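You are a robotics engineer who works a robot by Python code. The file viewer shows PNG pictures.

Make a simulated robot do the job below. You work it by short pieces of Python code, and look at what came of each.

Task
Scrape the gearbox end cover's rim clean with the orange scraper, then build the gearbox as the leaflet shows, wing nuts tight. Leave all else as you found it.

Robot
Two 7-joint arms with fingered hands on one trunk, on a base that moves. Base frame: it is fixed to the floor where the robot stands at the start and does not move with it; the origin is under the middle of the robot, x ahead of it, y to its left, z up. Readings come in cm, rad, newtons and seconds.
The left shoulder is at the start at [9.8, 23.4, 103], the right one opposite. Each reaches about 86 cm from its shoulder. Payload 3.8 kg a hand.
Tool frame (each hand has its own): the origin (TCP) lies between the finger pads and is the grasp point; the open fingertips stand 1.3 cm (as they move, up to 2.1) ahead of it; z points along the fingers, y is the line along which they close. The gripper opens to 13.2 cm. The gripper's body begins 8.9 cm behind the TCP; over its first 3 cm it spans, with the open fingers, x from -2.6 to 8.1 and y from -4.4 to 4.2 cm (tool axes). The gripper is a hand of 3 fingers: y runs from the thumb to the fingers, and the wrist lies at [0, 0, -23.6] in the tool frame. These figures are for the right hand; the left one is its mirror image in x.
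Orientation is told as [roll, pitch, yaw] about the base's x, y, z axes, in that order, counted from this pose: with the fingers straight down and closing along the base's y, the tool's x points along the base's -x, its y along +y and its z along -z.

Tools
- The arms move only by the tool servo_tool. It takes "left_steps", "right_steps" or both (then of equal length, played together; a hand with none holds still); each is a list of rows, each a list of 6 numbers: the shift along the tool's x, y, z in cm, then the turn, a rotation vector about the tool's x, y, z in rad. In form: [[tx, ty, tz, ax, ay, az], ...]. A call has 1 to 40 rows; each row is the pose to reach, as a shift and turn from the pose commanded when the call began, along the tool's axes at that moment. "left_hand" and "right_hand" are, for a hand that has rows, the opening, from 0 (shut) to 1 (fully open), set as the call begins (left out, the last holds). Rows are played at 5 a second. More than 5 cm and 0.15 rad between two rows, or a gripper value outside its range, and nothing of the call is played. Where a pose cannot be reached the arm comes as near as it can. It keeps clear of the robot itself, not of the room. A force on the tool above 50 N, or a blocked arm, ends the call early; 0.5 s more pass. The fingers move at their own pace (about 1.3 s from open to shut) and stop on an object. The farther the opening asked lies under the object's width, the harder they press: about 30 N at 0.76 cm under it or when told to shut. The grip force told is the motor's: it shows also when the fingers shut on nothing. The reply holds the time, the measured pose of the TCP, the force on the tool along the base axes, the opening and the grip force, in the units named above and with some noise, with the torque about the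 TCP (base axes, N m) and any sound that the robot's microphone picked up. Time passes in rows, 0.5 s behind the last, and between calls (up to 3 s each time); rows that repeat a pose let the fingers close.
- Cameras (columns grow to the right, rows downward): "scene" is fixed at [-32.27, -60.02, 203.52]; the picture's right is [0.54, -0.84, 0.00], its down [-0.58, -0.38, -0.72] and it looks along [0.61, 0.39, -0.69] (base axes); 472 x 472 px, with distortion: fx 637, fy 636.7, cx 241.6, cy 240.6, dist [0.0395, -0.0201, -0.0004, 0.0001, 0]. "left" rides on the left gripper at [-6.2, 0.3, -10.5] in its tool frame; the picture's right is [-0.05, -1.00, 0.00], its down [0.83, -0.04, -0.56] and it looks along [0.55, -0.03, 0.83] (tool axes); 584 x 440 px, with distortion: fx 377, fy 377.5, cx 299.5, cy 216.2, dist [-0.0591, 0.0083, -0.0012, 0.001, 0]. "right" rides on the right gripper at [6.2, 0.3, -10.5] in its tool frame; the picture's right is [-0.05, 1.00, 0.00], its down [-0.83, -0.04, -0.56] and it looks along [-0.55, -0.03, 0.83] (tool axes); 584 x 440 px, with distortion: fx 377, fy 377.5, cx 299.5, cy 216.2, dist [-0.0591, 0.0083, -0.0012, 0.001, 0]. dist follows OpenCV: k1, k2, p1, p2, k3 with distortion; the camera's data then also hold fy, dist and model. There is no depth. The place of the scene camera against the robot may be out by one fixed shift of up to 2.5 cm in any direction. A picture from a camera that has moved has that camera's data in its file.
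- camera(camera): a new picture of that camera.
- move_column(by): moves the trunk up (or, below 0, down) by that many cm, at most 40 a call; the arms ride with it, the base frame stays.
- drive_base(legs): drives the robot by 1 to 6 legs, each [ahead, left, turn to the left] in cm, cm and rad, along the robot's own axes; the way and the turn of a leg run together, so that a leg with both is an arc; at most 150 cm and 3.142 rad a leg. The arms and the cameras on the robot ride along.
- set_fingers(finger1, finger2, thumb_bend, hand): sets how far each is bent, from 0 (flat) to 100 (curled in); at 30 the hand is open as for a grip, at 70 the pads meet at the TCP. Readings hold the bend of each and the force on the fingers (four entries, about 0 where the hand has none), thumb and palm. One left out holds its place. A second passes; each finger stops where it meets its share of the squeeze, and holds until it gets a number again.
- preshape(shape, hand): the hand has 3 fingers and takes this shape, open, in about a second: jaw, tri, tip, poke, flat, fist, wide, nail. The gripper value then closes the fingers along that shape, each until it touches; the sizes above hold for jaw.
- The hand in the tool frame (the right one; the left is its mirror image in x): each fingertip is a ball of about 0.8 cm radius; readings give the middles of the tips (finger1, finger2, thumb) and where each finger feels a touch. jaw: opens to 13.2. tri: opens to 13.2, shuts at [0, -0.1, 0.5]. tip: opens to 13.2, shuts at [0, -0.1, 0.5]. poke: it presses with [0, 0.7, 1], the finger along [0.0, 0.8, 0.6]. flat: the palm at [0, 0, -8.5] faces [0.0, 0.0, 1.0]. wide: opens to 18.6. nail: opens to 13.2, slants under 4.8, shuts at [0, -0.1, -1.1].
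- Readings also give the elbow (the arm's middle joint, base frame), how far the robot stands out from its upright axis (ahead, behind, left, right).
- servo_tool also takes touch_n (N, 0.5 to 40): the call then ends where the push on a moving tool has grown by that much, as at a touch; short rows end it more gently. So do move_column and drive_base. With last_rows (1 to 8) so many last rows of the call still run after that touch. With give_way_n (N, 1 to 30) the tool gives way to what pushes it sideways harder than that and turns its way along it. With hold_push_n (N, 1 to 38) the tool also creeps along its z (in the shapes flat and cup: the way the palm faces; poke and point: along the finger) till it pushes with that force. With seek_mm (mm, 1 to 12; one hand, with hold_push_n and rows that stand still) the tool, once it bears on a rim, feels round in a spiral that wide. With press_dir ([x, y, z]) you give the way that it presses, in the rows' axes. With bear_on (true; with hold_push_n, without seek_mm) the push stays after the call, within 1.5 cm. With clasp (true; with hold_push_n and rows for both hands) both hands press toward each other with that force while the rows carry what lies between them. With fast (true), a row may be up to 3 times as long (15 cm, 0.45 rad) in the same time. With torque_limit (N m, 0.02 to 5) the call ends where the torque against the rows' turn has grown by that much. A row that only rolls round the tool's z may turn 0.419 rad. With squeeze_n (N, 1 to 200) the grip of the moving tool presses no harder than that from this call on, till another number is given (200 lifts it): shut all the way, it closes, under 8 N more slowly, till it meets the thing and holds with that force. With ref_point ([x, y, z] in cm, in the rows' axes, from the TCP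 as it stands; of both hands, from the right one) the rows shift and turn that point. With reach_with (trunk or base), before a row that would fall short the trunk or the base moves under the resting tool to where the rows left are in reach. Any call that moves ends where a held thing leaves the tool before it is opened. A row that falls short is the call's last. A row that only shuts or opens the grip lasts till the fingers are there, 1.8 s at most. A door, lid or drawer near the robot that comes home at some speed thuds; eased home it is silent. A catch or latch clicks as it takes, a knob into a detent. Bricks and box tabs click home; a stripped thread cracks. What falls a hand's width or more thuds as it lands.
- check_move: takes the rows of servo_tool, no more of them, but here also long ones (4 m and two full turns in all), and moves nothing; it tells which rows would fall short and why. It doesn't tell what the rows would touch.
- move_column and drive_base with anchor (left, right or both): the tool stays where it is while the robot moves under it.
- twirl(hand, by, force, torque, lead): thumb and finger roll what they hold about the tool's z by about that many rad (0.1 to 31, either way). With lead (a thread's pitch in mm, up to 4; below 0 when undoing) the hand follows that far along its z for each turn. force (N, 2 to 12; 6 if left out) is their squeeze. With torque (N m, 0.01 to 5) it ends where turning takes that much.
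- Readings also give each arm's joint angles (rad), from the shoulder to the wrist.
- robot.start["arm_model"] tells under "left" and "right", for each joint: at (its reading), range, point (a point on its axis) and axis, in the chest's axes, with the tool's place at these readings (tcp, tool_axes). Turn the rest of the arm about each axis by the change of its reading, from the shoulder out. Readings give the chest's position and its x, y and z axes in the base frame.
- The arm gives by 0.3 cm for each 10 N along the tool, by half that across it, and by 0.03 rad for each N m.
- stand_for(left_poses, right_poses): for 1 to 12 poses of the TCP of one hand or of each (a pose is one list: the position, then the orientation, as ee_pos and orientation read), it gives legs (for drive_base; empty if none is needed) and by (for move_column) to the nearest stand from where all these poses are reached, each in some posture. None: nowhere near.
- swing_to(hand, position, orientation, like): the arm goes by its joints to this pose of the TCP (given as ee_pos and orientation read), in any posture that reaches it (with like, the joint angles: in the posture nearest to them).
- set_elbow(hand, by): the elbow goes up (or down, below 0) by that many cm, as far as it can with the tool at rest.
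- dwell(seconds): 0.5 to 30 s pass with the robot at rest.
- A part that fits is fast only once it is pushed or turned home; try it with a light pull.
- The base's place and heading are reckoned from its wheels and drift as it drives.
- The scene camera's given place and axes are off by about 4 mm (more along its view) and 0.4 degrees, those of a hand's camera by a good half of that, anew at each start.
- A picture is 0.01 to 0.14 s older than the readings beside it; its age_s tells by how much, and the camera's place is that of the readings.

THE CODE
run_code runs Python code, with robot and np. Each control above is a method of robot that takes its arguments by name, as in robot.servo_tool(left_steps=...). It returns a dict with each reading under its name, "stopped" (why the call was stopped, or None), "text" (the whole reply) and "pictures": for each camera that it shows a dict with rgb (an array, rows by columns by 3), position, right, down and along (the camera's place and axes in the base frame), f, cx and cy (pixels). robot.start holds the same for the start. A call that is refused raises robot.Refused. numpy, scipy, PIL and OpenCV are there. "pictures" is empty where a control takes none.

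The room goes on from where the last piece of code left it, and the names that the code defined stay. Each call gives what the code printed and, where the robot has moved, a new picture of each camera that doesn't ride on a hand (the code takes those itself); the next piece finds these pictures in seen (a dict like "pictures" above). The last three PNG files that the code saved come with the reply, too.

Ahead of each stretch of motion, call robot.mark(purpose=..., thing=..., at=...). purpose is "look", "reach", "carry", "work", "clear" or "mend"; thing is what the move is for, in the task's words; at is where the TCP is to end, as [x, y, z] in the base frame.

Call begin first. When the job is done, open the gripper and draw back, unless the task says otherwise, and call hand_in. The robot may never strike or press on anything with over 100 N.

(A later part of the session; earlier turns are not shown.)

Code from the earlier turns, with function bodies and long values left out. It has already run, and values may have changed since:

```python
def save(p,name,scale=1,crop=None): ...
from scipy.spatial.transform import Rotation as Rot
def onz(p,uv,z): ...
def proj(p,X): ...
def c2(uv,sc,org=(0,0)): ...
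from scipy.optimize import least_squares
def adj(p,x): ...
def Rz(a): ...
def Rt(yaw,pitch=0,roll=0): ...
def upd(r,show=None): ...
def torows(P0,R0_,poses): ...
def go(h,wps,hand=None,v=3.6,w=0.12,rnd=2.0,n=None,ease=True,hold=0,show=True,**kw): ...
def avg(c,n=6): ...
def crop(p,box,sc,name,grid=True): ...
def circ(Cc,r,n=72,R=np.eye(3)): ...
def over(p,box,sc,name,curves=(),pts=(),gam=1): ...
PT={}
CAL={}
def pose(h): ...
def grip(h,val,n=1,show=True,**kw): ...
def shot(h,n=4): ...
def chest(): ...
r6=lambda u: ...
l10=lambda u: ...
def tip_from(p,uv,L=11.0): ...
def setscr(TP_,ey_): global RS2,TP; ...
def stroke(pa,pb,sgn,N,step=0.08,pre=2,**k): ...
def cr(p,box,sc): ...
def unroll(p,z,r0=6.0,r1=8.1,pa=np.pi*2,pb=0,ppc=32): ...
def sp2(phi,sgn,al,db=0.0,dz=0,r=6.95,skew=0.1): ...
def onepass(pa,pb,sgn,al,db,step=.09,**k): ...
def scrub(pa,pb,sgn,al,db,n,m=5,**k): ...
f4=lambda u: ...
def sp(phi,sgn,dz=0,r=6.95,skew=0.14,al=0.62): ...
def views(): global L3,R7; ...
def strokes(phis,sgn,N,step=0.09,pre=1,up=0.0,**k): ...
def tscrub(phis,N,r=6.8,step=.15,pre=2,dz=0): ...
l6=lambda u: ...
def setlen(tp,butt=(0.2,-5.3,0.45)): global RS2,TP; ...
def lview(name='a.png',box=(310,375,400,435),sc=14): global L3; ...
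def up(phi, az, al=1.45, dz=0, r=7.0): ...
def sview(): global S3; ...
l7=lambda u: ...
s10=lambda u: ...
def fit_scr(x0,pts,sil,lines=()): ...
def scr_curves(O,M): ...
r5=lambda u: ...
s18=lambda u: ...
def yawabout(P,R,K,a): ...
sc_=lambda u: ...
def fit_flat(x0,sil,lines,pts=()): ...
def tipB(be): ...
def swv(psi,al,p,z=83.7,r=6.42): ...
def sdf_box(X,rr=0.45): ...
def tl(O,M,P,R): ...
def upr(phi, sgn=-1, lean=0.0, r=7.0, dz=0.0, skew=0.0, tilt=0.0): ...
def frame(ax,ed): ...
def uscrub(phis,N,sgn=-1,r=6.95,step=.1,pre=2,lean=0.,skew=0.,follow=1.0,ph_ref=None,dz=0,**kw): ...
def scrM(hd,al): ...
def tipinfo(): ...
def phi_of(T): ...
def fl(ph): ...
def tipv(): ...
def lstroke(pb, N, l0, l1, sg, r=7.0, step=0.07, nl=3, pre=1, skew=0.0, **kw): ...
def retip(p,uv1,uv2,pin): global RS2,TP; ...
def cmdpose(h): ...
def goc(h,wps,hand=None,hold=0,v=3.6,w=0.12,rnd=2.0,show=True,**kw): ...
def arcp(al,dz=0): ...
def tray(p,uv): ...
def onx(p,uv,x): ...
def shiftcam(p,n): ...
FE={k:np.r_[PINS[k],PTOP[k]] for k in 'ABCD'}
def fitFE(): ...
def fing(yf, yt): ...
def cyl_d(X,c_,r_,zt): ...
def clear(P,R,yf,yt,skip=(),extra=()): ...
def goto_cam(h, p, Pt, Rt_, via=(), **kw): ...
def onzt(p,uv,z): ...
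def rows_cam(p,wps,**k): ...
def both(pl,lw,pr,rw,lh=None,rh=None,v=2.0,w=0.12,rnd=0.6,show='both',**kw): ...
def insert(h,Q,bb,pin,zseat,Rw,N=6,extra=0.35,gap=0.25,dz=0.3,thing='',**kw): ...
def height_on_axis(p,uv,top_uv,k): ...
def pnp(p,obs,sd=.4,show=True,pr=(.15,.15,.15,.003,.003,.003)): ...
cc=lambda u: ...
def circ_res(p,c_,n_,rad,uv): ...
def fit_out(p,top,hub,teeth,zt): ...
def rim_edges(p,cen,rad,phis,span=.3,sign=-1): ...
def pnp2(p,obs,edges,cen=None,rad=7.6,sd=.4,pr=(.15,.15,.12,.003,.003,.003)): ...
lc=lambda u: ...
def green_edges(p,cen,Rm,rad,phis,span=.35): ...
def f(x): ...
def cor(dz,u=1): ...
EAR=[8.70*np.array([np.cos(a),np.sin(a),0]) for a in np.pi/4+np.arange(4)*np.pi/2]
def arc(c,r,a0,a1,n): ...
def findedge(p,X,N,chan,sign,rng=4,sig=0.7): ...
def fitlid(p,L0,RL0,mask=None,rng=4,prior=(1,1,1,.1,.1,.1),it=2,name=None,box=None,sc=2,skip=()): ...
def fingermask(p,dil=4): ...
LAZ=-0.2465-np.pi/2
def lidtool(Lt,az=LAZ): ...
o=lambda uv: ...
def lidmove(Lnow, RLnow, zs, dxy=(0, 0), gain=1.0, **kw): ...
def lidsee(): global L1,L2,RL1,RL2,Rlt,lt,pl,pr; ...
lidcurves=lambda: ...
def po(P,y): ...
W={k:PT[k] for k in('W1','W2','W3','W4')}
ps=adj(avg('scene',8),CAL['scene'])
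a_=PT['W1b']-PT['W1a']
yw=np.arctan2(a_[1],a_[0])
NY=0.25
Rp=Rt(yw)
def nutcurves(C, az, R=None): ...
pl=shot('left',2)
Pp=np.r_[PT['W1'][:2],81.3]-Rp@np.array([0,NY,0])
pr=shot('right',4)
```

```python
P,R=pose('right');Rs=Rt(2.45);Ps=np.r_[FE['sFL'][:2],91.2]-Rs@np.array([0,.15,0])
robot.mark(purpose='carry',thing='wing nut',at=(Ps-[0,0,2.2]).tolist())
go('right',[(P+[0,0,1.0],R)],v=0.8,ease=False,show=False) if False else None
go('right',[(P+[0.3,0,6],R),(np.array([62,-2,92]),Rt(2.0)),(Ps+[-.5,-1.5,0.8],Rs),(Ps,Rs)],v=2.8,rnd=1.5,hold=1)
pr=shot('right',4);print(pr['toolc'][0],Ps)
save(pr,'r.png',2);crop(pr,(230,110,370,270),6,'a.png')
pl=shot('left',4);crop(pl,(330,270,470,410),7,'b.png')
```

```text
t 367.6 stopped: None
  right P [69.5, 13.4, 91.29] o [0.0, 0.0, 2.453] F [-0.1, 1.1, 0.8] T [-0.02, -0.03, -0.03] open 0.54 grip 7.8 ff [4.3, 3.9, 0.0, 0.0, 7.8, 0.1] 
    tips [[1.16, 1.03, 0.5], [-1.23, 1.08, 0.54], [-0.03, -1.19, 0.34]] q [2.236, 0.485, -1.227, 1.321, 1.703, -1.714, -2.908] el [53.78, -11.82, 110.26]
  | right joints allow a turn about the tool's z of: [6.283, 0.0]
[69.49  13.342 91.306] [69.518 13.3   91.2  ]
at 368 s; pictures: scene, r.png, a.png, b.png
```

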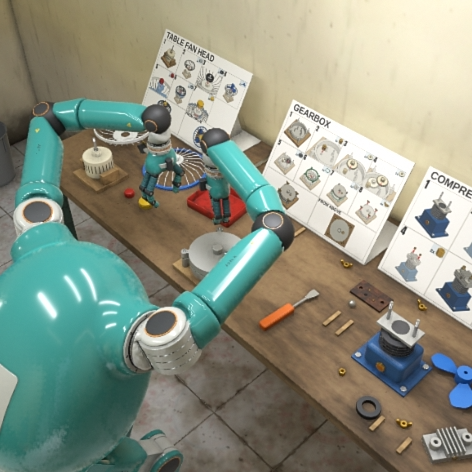

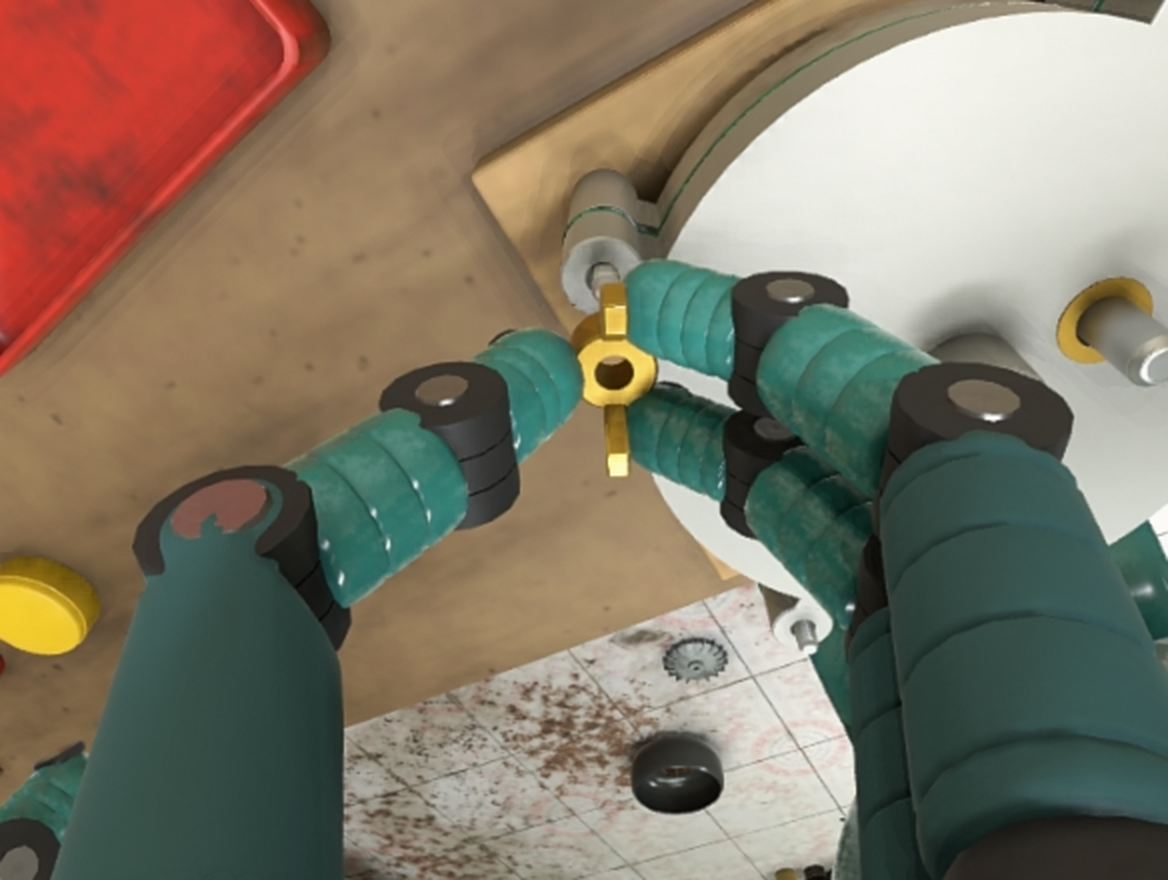

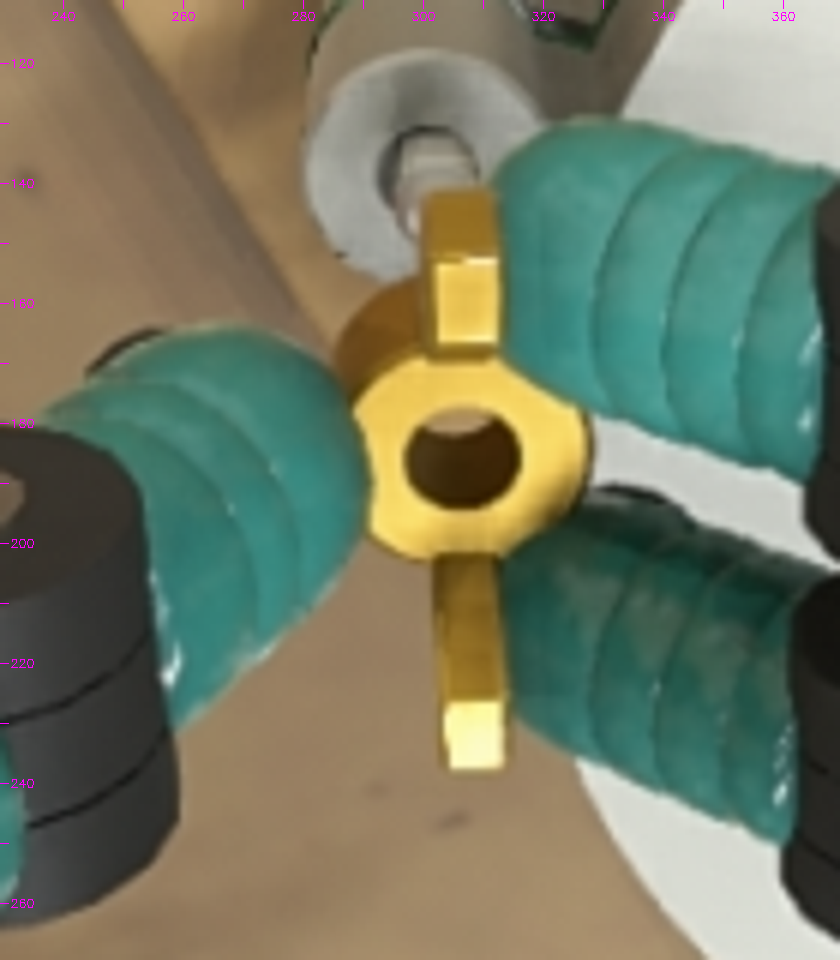

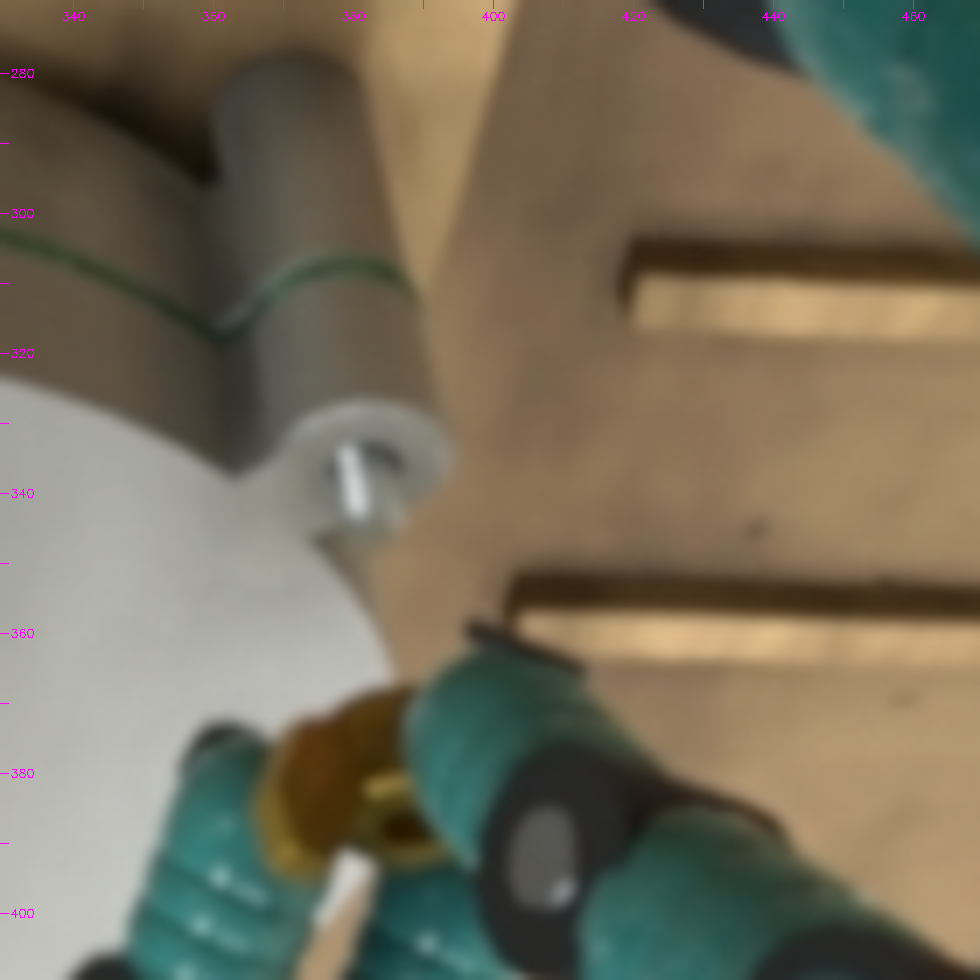

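```python
def projt(p,X):
    P,R=p['toolc'];return proj(p,P+np.array(X)@R.T)
f7=lambda uv:c2(uv,7,(230,110))
H=3.313
hc=onzt(pr,f7((538,362)),H-.85);print('hole',hc)
for n,uv,z in(('uo',(528,138),1.63),('ui',(530,226),1.63),('li',(549,612),1.63),('lo',(551,686),1.63),('hb',(535,343),0),('ul',(526,72),.6),('ul',(526,72),.8),('hubL',(400,355),.85),('hubR',(675,355),.85),('hL',(477,362),.85),('hR',(599,362),.85)):
    print(n,(onzt(pr,f7(uv),H-z)-hc).round(3))
L3,RL3=fitlid(pr,np.array([62.0,8.8,86.8]),Rz(LAZ),fingermask(pr),rng=4,skip=('eh',),name='a.png')
```

```text
hole [-0.066  0.222  2.463]
uo [ 1.566  0.004 -0.78 ]
ui [ 1.112 -0.006 -0.78 ]
li [-1.109  0.002 -0.78 ]
lo [-1.583 -0.005 -0.78 ]
hb [-0.285 -0.016  0.85 ]
ul [1.533 0.004 0.25 ]
ul [1.604 0.005 0.05 ]
hubL [ 0.08  -0.744  0.   ]
hubR [0.004 0.742 0.   ]
hL [ 0.017 -0.33   0.   ]
hR [-0.017  0.33   0.   ]
lid [62.075  8.804 86.901] tilt [-0.005  0.004  1.   ] az -1.8141 dr [-0.001  0.063  0.    -0.001] n 61 med 0.11
at 368 s; pictures: a.png
```

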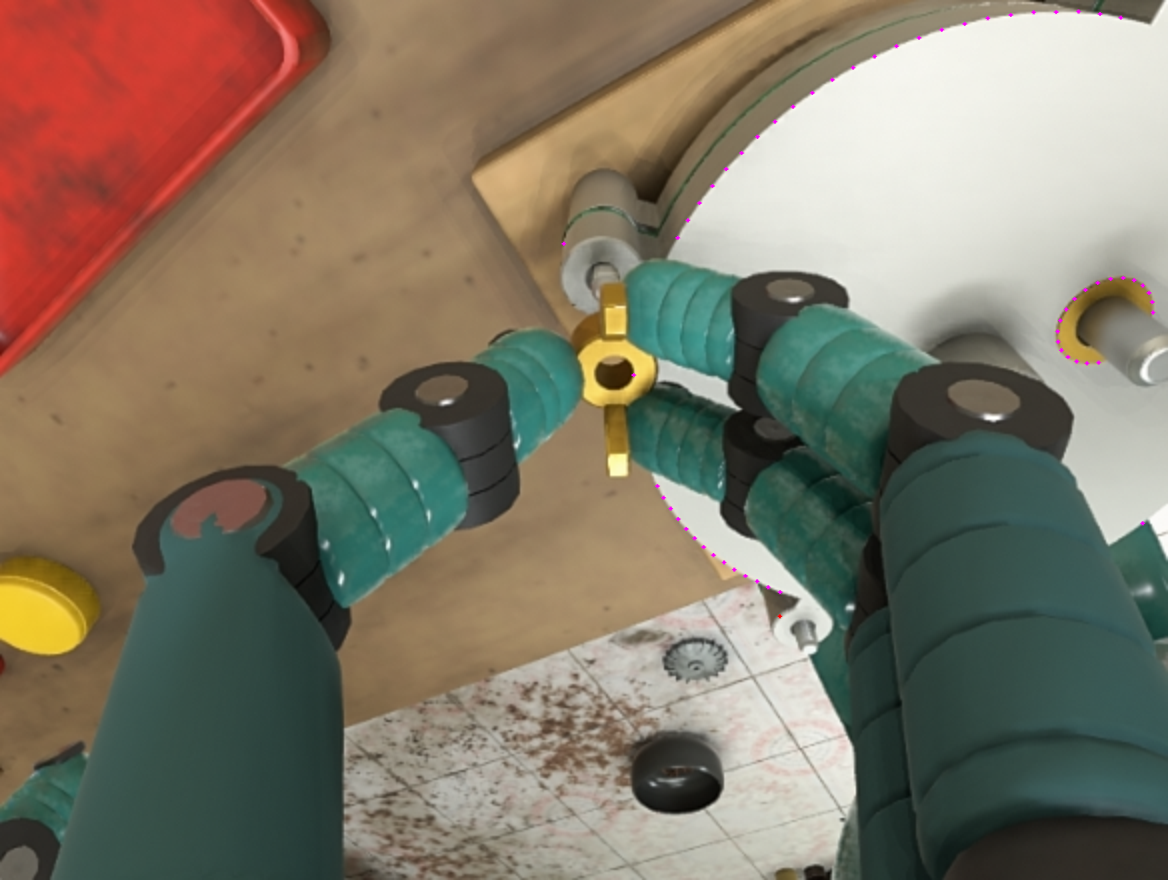

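```python
NM={'hc':(0,0,.85),'uo':(1.575,0,1.63),'ui':(1.11,0,1.63),'li':(-1.11,0,1.63),'lo':(-1.575,0,1.63),'hb':(-.29,.012,0),'ul':(1.575,0,.715)}
RN0=np.diag([1.,-1,-1])
def fitnut(p,obs,b0=(0,.15,1.4),pz=.15,py=.05):
    def f(x):
        Rn=Rot.from_rotvec(x[3:]).as_matrix()@RN0
        return np.r_[np.concatenate([(projt(p,x[:3]+Rn@np.array(NM[k])).ravel()-np.array(uv))/.25 for k,uv in obs.items()]),(x[2]-b0[2])/pz,x[4]/py]
    s=least_squares(f,np.r_[b0,0,0,0]);print('nut bottom',s.x[:3].round(3),'rot',s.x[3:].round(3),'res',(s.fun*.25).round(1))
    return s.x[:3],Rot.from_rotvec(s.x[3:]).as_matrix()@RN0
f6=lambda uv:c2(uv,6,(230,110))
nb,Rn=fitnut(pr,{k:f6(v) for k,v in dict(hc=(463,458),uo=(465.5,258),ui=(466,345),li=(474,701.5),lo=(475.5,767.5),hb=(455,432),ul=(459,191)).items()})
P,R=pr['toolc']
print('ear hole at lid z',onz(pr,f6((427,175)),L3[2]),'ear outer',onz(pr,f6((429,168)),L3[2]),'lid model',L3+RL3@EAR[1],FE['sFL'])
over(pr,(270,110,335,175),14,'a.png',curves=[circ(np.r_[FE['sFL'][:2]+[.06,0],z],.27) for z in(86.9,87.63)]+[circ(L3+RL3@EAR[1],.35),circ(L3+RL3@EAR[1],.92)])
over(pl,(330,310,430,410),9,'b.png',curves=nutcurves(P+R@nb-[0.06,0,.1],0,R@Rn)+[circ(P+R@nb-[0.06,0,.1],.74,R=R@Rn),circ(FE['sFL'],.27)])
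```

```text
nut bottom [-0.102  0.18   1.451] rot [0.032 0.002 0.023] res [ 0.1  0.3  0.   0.3  0.2 -0.1 -0.1 -0.1 -0.1 -0.1  0.1  0.2 -0.3 -0.5  0.1  0. ]
ear hole at lid z [69.525 13.295 86.901] ear outer [69.554 13.249 86.901] lid model [69.527 13.294 86.919] [69.423 13.184 87.528]
at 368 s; pictures: a.png, b.png
```

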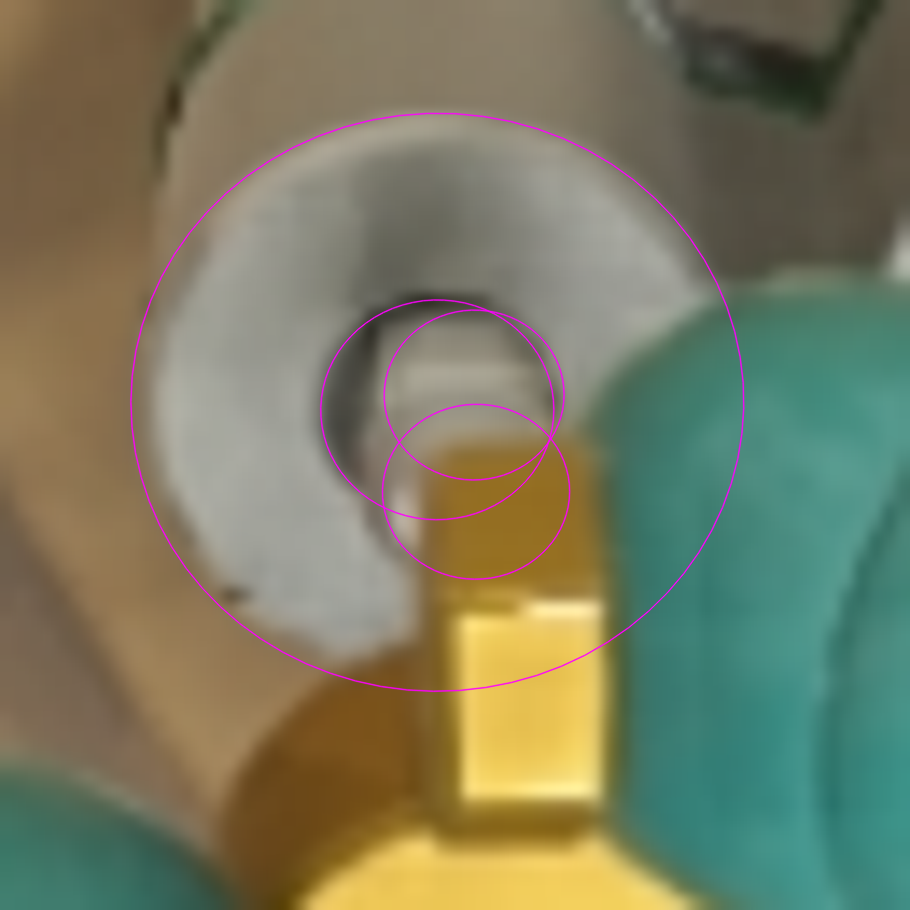

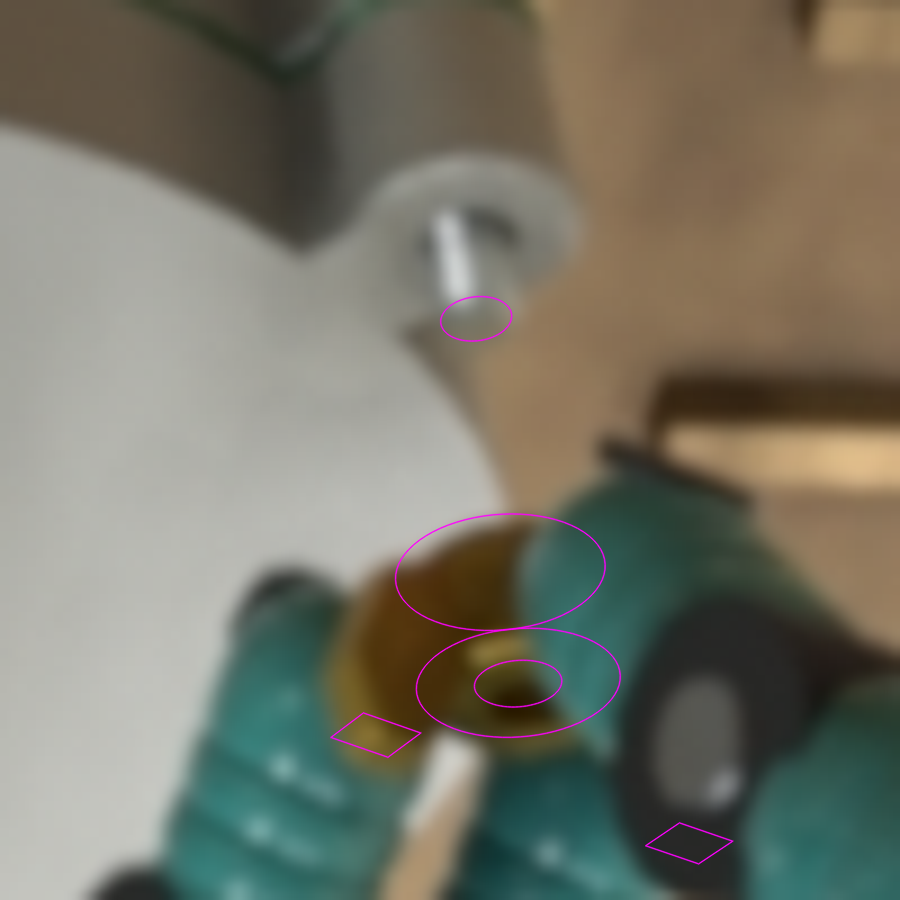

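```python
Lref=np.array([62.005,8.76,86.8]);AZref=-1.8150
def studsee(k,name=None,n=3):
    global pr,L3,RL3
    pr=shot('right',n)
    L3,RL3=fitlid(pr,Lref+DB,Rz(AZref+DA),fingermask(pr),rng=5,skip=('eh','ear'),prior=(1,1,.5,.004,.004,.004),name=name)
    return L3+Rz(np.arctan2(RL3[1,0],RL3[0,0])-AZref)@(FE[k]-Lref)
DB=np.array([.05,.03,.08]);DA=0
S=np.array([69.49,13.24,87.65])
Pt=S+[0,0,.3]-Rs@nb
robot.mark(purpose='carry',thing='wing nut',at=(S-Rs@nb).tolist())
goto_cam('right',pr,Pt,Rs,v=0.7,hold=1,touch_n=2)
S=studsee('sFL','a.png');P,R=pr['toolc'];print('nut - stud',P+R@nb-S)
pl=shot('left',4);crop(pl,(330,290,430,390),9,'b.png')
```

```text
t 369.0 stopped: None
  right P [69.45, 13.53, 89.3] o [-0.002, 0.0, 2.451] F [-0.1, -0.2, 0.2] T [0.03, 0.0, -0.02] open 0.54 grip 8.1 ff [4.3, 4.0, 0.1, 0.0, 7.8, 0.0] 
    tips [[1.16, 1.03, 0.5], [-1.23, 1.08, 0.54], [-0.03, -1.19, 0.34]] q [2.203, 0.48, -1.237, 1.337, 1.676, -1.686, -2.901] el [54.12, -11.95, 109.21]
  | right joints allow a turn about the tool's z of: [6.283, 0.0]
lid [61.907  8.835 86.939] tilt [-0.001  0.002  1.   ] az -1.8129 dr [-0.001  0.     0.    -0.001] n 50 med 0.1
nut - stud [-0.023  0.093  0.208]
at 369 s; pictures: scene, a.png, b.png
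```

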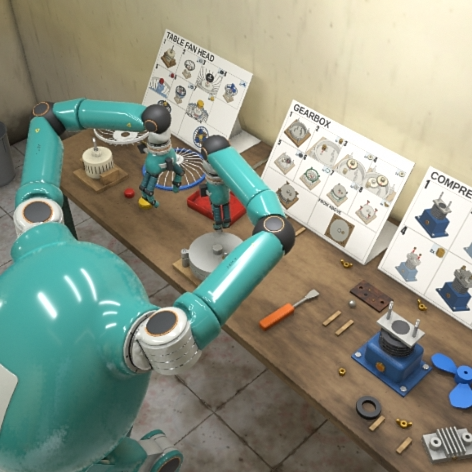

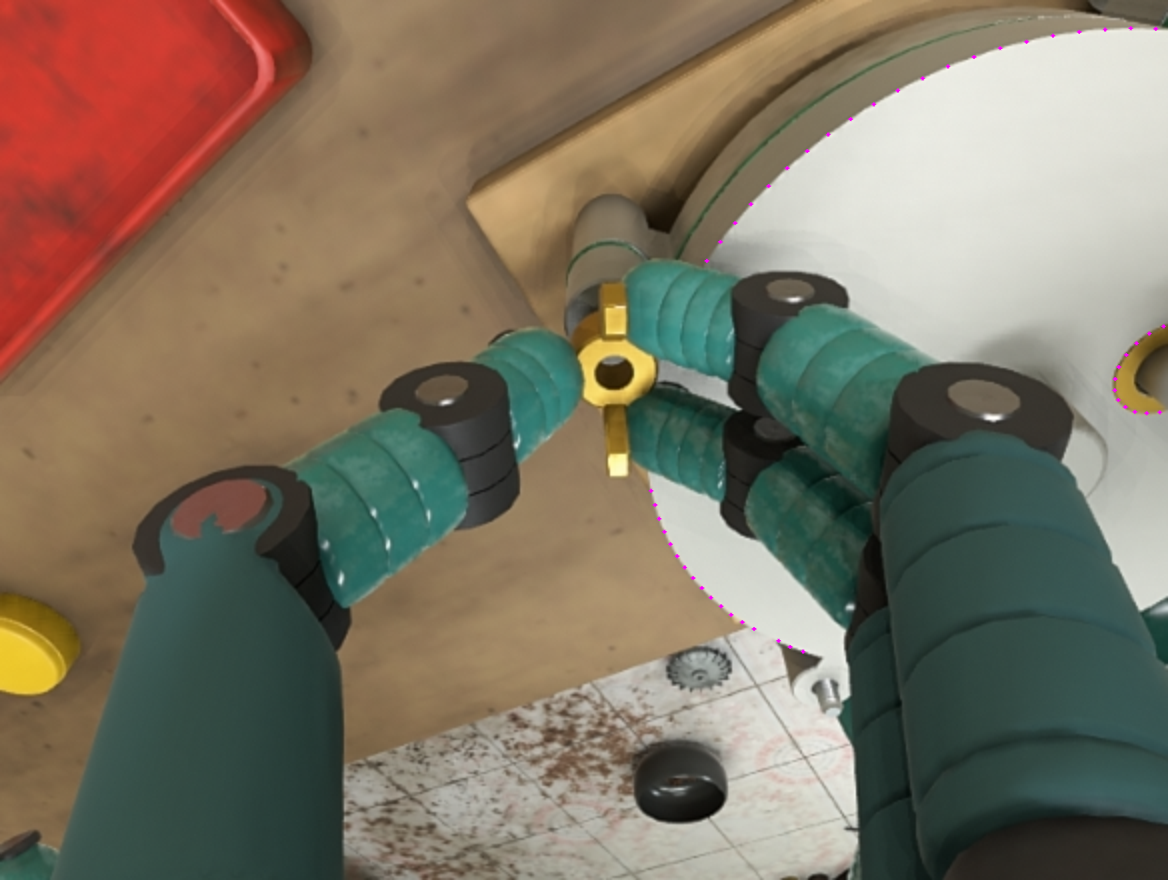

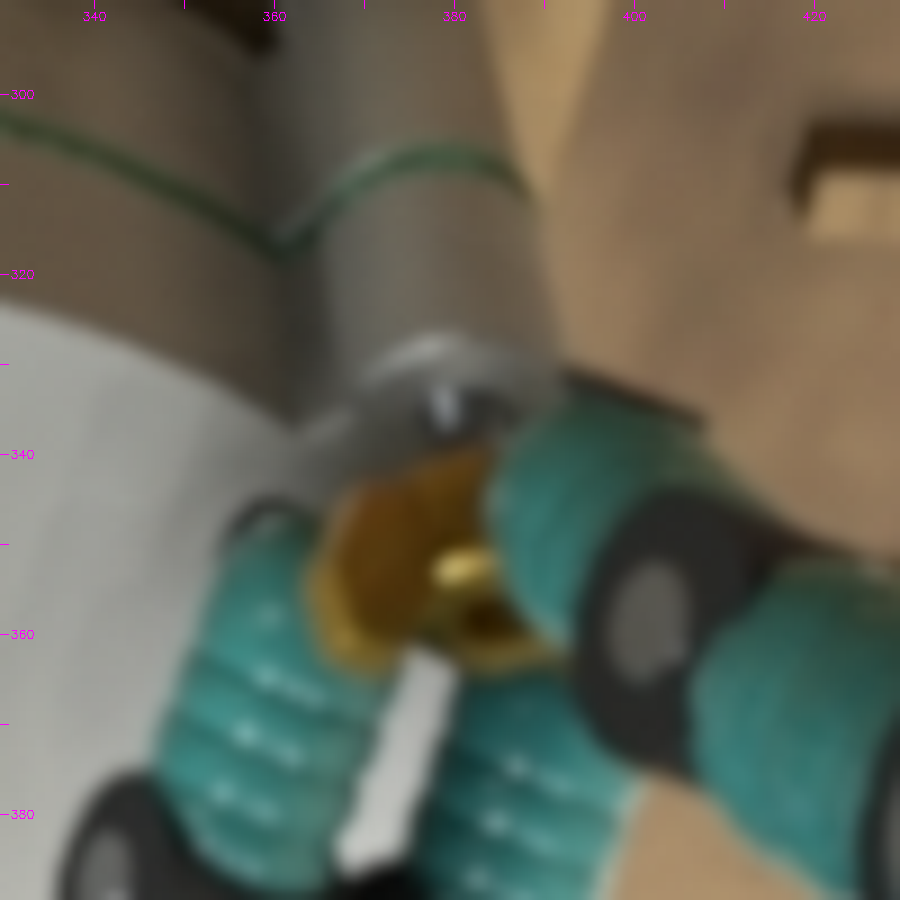

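```python
robot.mark(purpose='work',thing='wing nut',at=(S-Rs@nb).tolist())
P,R=pr['toolc'];d=S-(P+R@nb)
pp=[(P+np.r_[d[:2]*.9,-z],R) for z in (.05,.15,.25,.35,.45,.55,.65)]
r=upd(robot.servo_tool(right_steps=torows(P,R,pp),touch_n=2.5),'right')
S=studsee('sFL');P,R=pr['toolc'];print('nut - stud',P+R@nb-S)
over(pr,(230,110,370,270),6,'a.png',curves=nutcurves(P+R@nb,0,R@Rn))
pl=shot('left',4);crop(pl,(330,290,430,390),9,'b.png')
```

```text
t 371.0 stopped: stopped in row 7 (right hand): the force on the tool changed by as much as was asked; the commanded pose now lies on the row's line, as far along as the tool got
  right P [69.51, 13.32, 88.81] o [-0.002, 0.0, 2.451] F [0.8, 1.2, -2.6] T [0.0, 0.0, 0.01] open 0.59 grip 7.7 ff [4.1, 3.6, 0.0, 0.0, 8.0, 0.1] 
    tips [[1.21, 1.0, 0.52], [-1.23, 1.08, 0.54], [-0.03, -1.19, 0.34]] q [2.194, 0.482, -1.239, 1.344, 1.67, -1.682, -2.899] el [54.04, -11.72, 108.87]
  | right joints allow a turn about the tool's z of: [5.934, 0.0]
  | stopped in row 7 (right hand): the force on the tool changed by as much as was asked; the commanded pose now lies on the row's line, as far along as the tool got
lid [61.912  8.777 86.937] tilt [-0.002  0.002  1.   ] az -1.8144 dr [-0.     0.     0.    -0.006] n 47 med 0.06
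nut - stud [-0.026  0.004 -0.229]
at 371 s; pictures: scene, a.png, b.png
```

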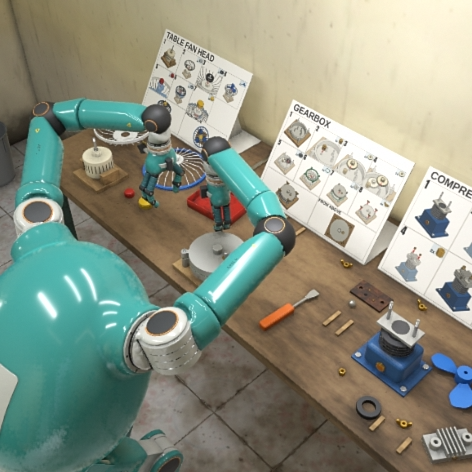

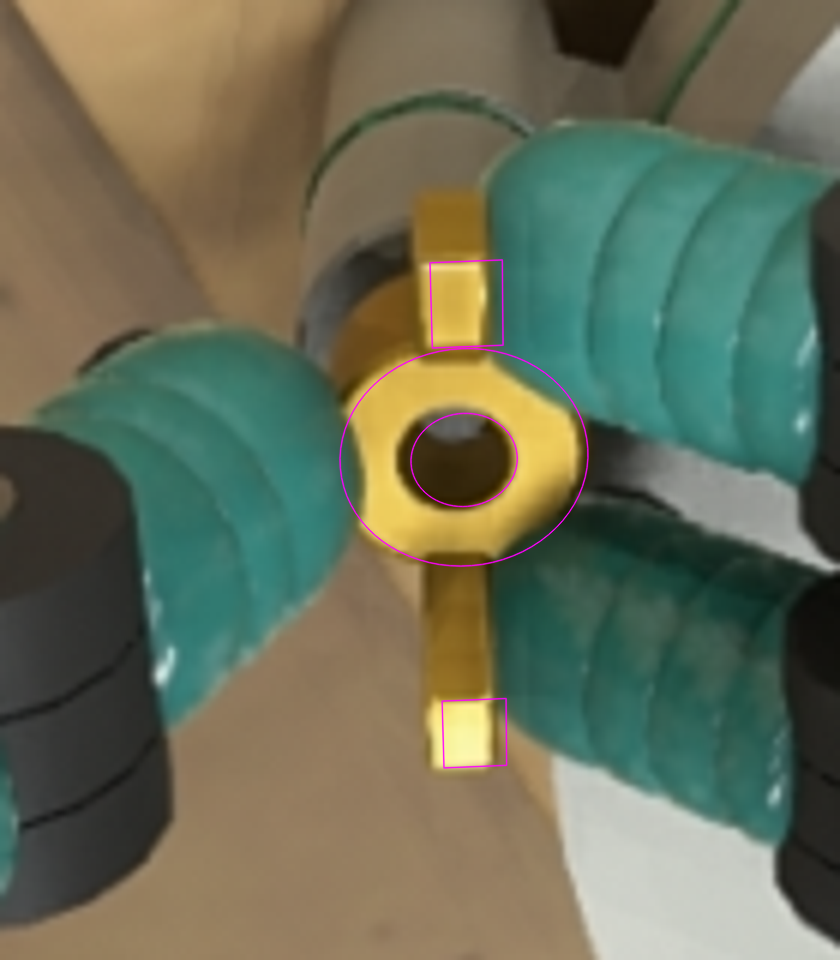

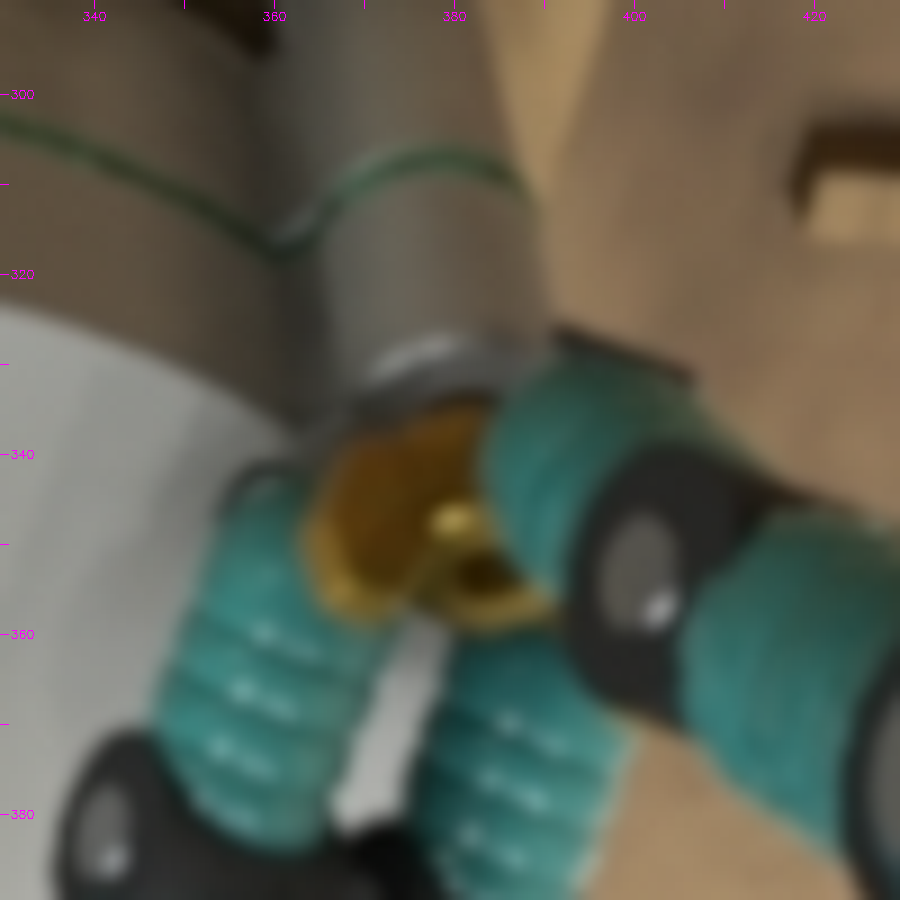

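```python
def rollrows(a,st=0.4):
    n=int(np.ceil(abs(a)/st))+1;vel=np.minimum(1,np.minimum(np.arange(n)+1,n-np.arange(n))/2.0);u=np.cumsum(vel)/vel.sum()
    return [[0,0,0,0,0,float(a*x)] for x in u]
for a in (5.9,6.1,6.3,6.5):
    print(a,robot.check_move(right_steps=rollrows(a))['text'][:200])
print(robot.start['arm_model']['right']['joints'][-1] if 'joints' in robot.start['arm_model']['right'] else robot.start['arm_model']['right'].keys())
z0=pr['toolc'][0][2]-L3[2]
robot.mark(purpose='work',thing='wing nut',at=(S-[0,0,.4]-Rs@nb).tolist())
r=upd(robot.servo_tool(right_steps=rollrows(5.9),ref_point=[-0.1,0.16,0],hold_push_n=2,torque_limit=0.15),'right');print(r['text'][-700:])
S=studsee('sFL');P,R=pr['toolc'];print('nut - stud',P+R@nb-S,'TCP over lid',z0,P[2]-L3[2])
over(pr,(230,110,370,270),6,'a.png',curves=nutcurves(P+R@nb,0,R@Rn))
pl=shot('left',4);crop(pl,(330,290,430,390),9,'b.png')
```

```text
5.9 every row is in reach
right fingertips at the last pose, as now bent (base frame): [[70.4, 12.0, 88.3], [68.1, 12.7, 88.3], [69.9, 14.5, 88.4]]
6.1 every row is in reach
right fingertips at the last pose, as now bent (base frame): [[70.1, 11.9, 88.3], [68.0, 13.0, 88.3], [70.1, 14.4, 88.4]]
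6.3 every row is in reach
right fingertips at the last pose, as now bent (base frame): [[69.8, 11.8, 88.3], [68.0, 13.3, 88.3], [70.3, 14.2, 88.4]]
6.5 every row is in reach
right fingertips at the last pose, as now bent (base frame): [[69.5, 11.8, 88.3], [68.0, 13.6, 88.3], [70.5, 14.1, 88.4]]
dict_keys(['at', 'range', 'point', 'axis', 'slides', 'tcp', 'tool_axes'])
t 375.2 stopped: None
  right P [69.44, 13.37, 88.74] o [0.0, 0.003, 2.831] F [3.6, 0.2, 1.7] T [-0.03, -0.02, 0.07] open 0.54 grip 7.9 ff [2.6, 5.3, 0.0, 0.0, 8.9, 0.0] 
    tips [[1.22, 0.8, 0.4], [-1.19, 1.08, 0.54], [-0.03, -1.19, 0.34]] q [2.152, 0.466, -1.176, 1.346, 1.611, -1.728, 3.009] el [53.85, -12.0, 107.5]
  | right joints allow a turn about the tool's z of: [0.0, -5.934]
ht_finger_force: 7.9
right_shape: jaw
right_bend: [70.0, 68.0, 68.0]
right_finger forces: [2.6, 5.3, 0.0, 0.0, 8.9, 0.0]
right_fingertips: [[1.22, 0.8, 0.4], [-1.19, 1.08, 0.54], [-0.03, -1.19, 0.34]]
right_touch: [[0.79, 0.37, 0.52], [-1.19, 0.57, 0.56], [-0.2, -0.63, 0.37]]
right_joint angles: [2.152, 0.466, -1.176, 1.346, 1.611, -1.728, 3.009]
right_elbow: [53.85, -12.0, 107.5]
right joints allow a turn about the tool's z of: [0.0, -5.934]
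trunk travel left (down, up): [-33.8, 14.3]
robot x, y, heading: [18.19, 17.44, -0.23]
stands out: [59.6, 28.0, 54.3, 30.0]
chest position: [22.92, 16.28, 103.76]
chest axes: [[0.8433, -0.1971, -0.5], [0.2275, 0.9738, -0.0002], [0.4869, -0.1136, 0.866]]
lid [62.081  8.796 87.188] tilt [-0.011 -0.003  1.   ] az -1.815 dr [0. 0. 0. 0.] n 24 med 0.06
nut - stud [-0.104 -0.1   -0.641] TCP over lid 1.9510324628564746 1.538852022460972
at 375 s; pictures: scene, a.png, b.png
```

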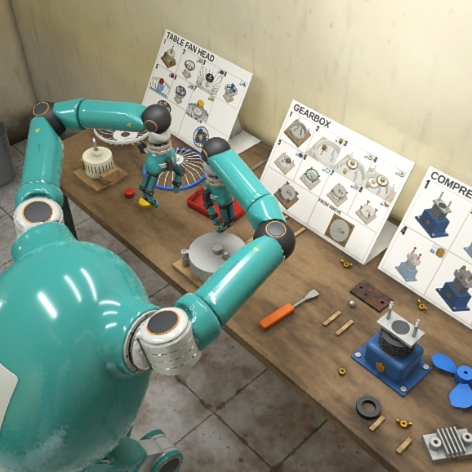

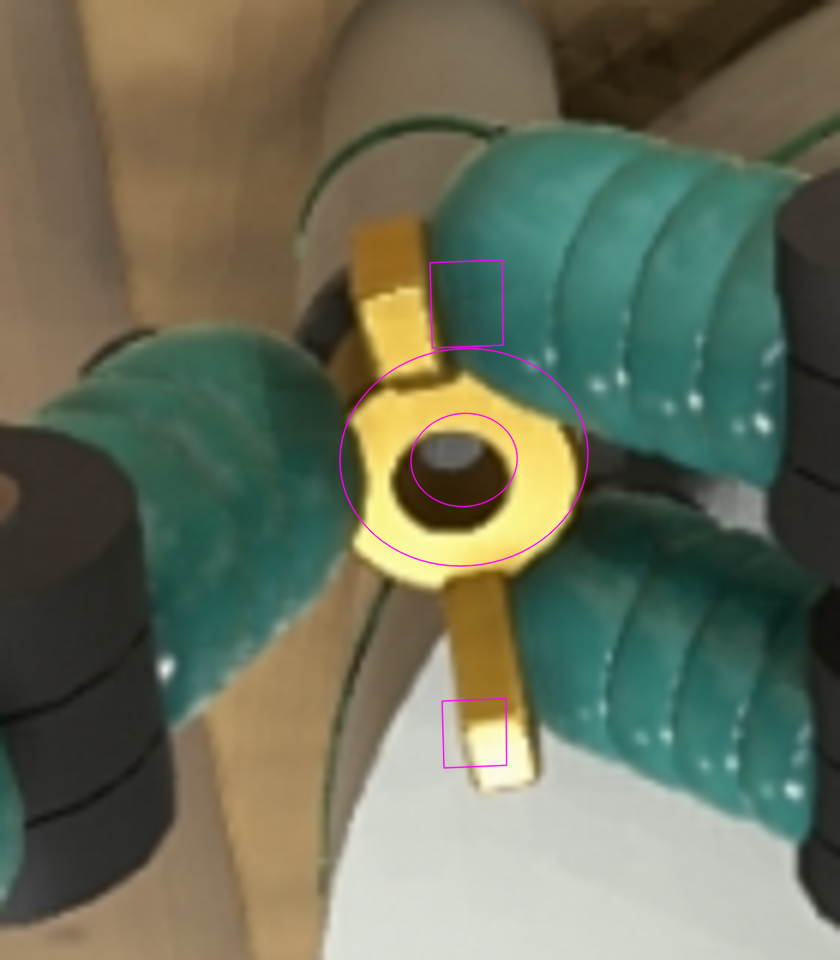

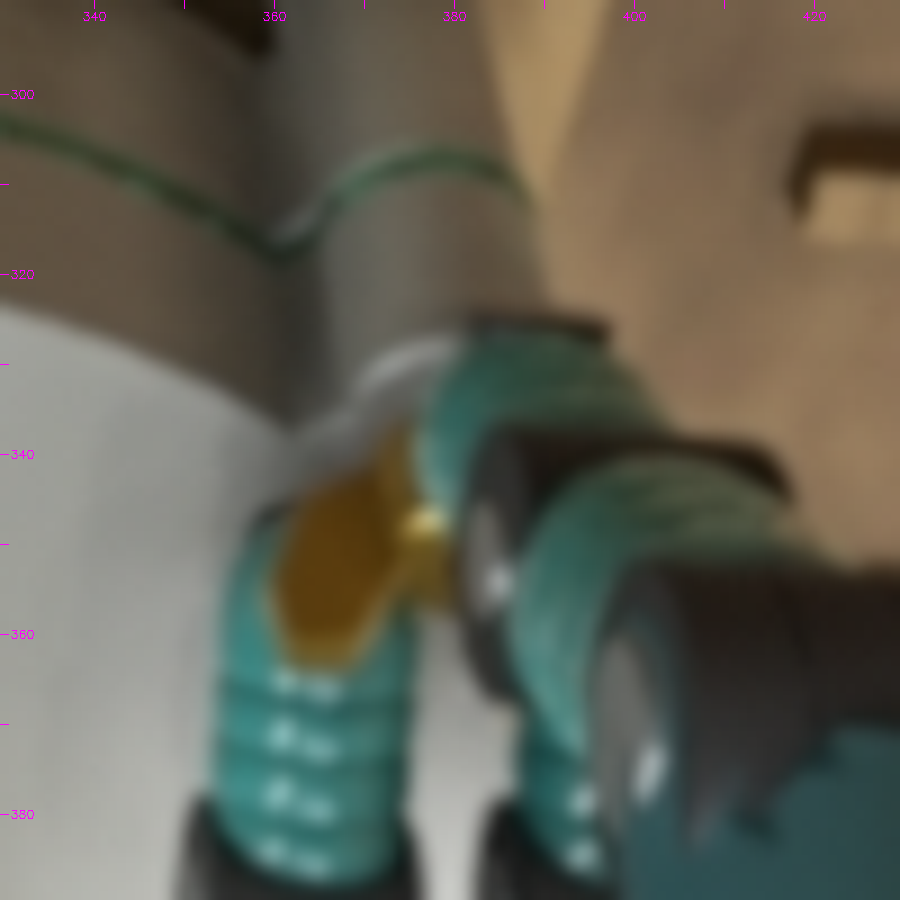

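```python
nb2,Rn2=fitnut(pr,{k:f6(v) for k,v in dict(hc=(451,481),uo=(391,292),ui=(407,373),li=(497,721),lo=(511,788),ul=(388,221)).items()},pz=.3,py=.005)
P,R=pr['toolc'];print(P,pose('right')[0],P+R@nb2,np.arctan2(*(R@Rn2)[[1,0],0]))
save(pr,'r.png',2)
L3,RL3=fitlid(pr,Lref+DB,Rz(AZref),fingermask(pr),rng=6,skip=('eh','ear'),prior=(1,1,.05,.003,.003,.003),name='a.png')
print(robot.start['arm_model']['right']['range'])
```

```text
nut bottom [-0.193  0.115  1.34 ] rot [ 0.016 -0.002 -0.166] res [-0.   0.5 -0.3  0.   0.4  0.2 -0.2  0.1  0.1 -0.3  0.  -0.4 -0.  -0.1]
[69.542 13.26  88.727] [69.467 13.34  88.694] [69.328 13.209 87.386] -0.14474576938875197
lid [61.947  8.853 86.904] tilt [-0.    -0.024  1.   ] az -1.8151 dr [0. 0. 0. 0.] n 25 med 0.11
[[-1.15192, 2.96706], [-0.40143, 2.56563], [-2.56563, 2.56563], [0.03491, 2.51327], [-2.86234, 2.86234], [-2.00713, 2.00713], [-3.00197, 3.00197]]
at 375 s; pictures: r.png, a.png
```

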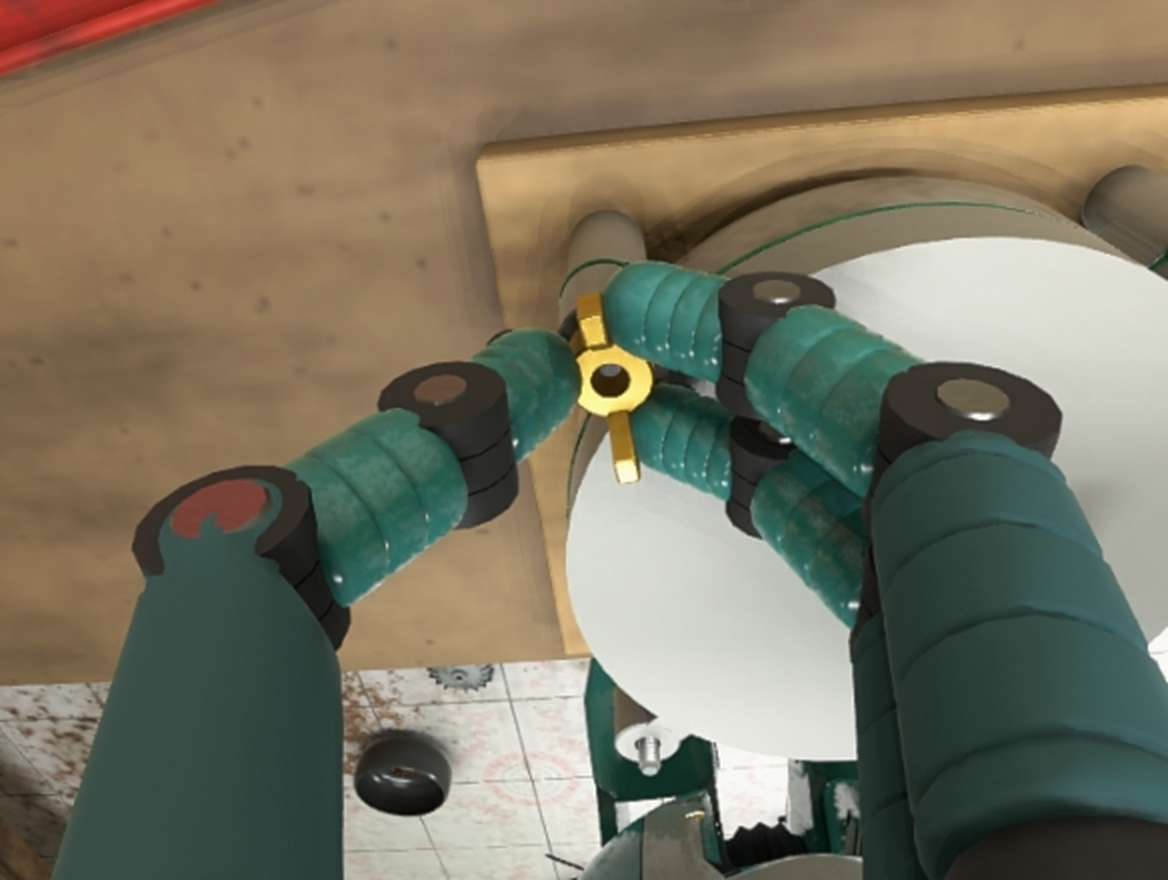

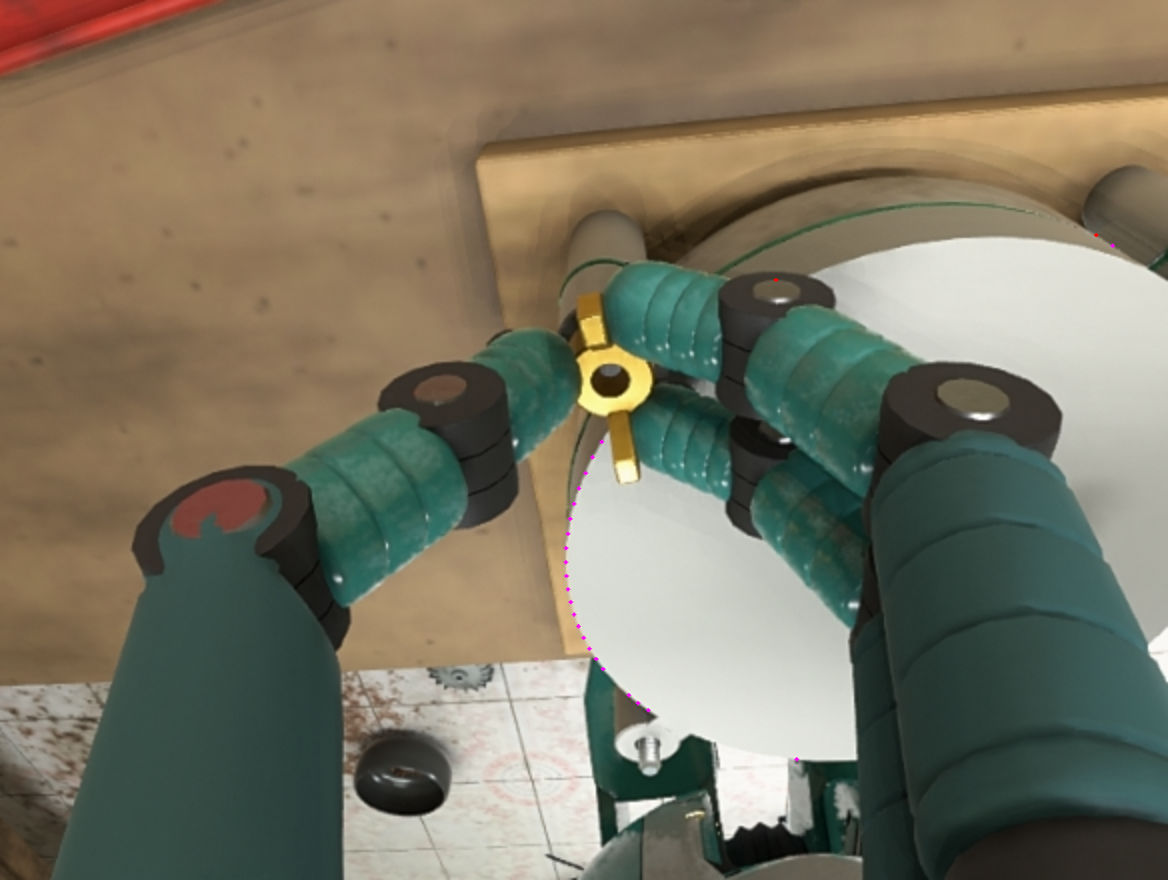

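```python
pr=shot('right',3);print(pr['toolc'][0],np.arctan2(*pr['toolc'][1][[1,0],0]))
over(pr,(0,0,584,440),2,'a.png',curves=[circ(Lref+DB,7.6),circ(FE['sNL']+DB,.27)],pts=[PT['brdFL'],PT['brdNL']])
pl=shot('left',3);over(pl,(170,200,450,440),4,'b.png',curves=[circ(FE[k],.28) for k in('sFR','sNR','sFL','sNL')]+[circ(Lref,7.6)])
```

```text
[69.542 13.26  88.727] -0.31085012319652894
at 375 s; pictures: a.png, b.png
```

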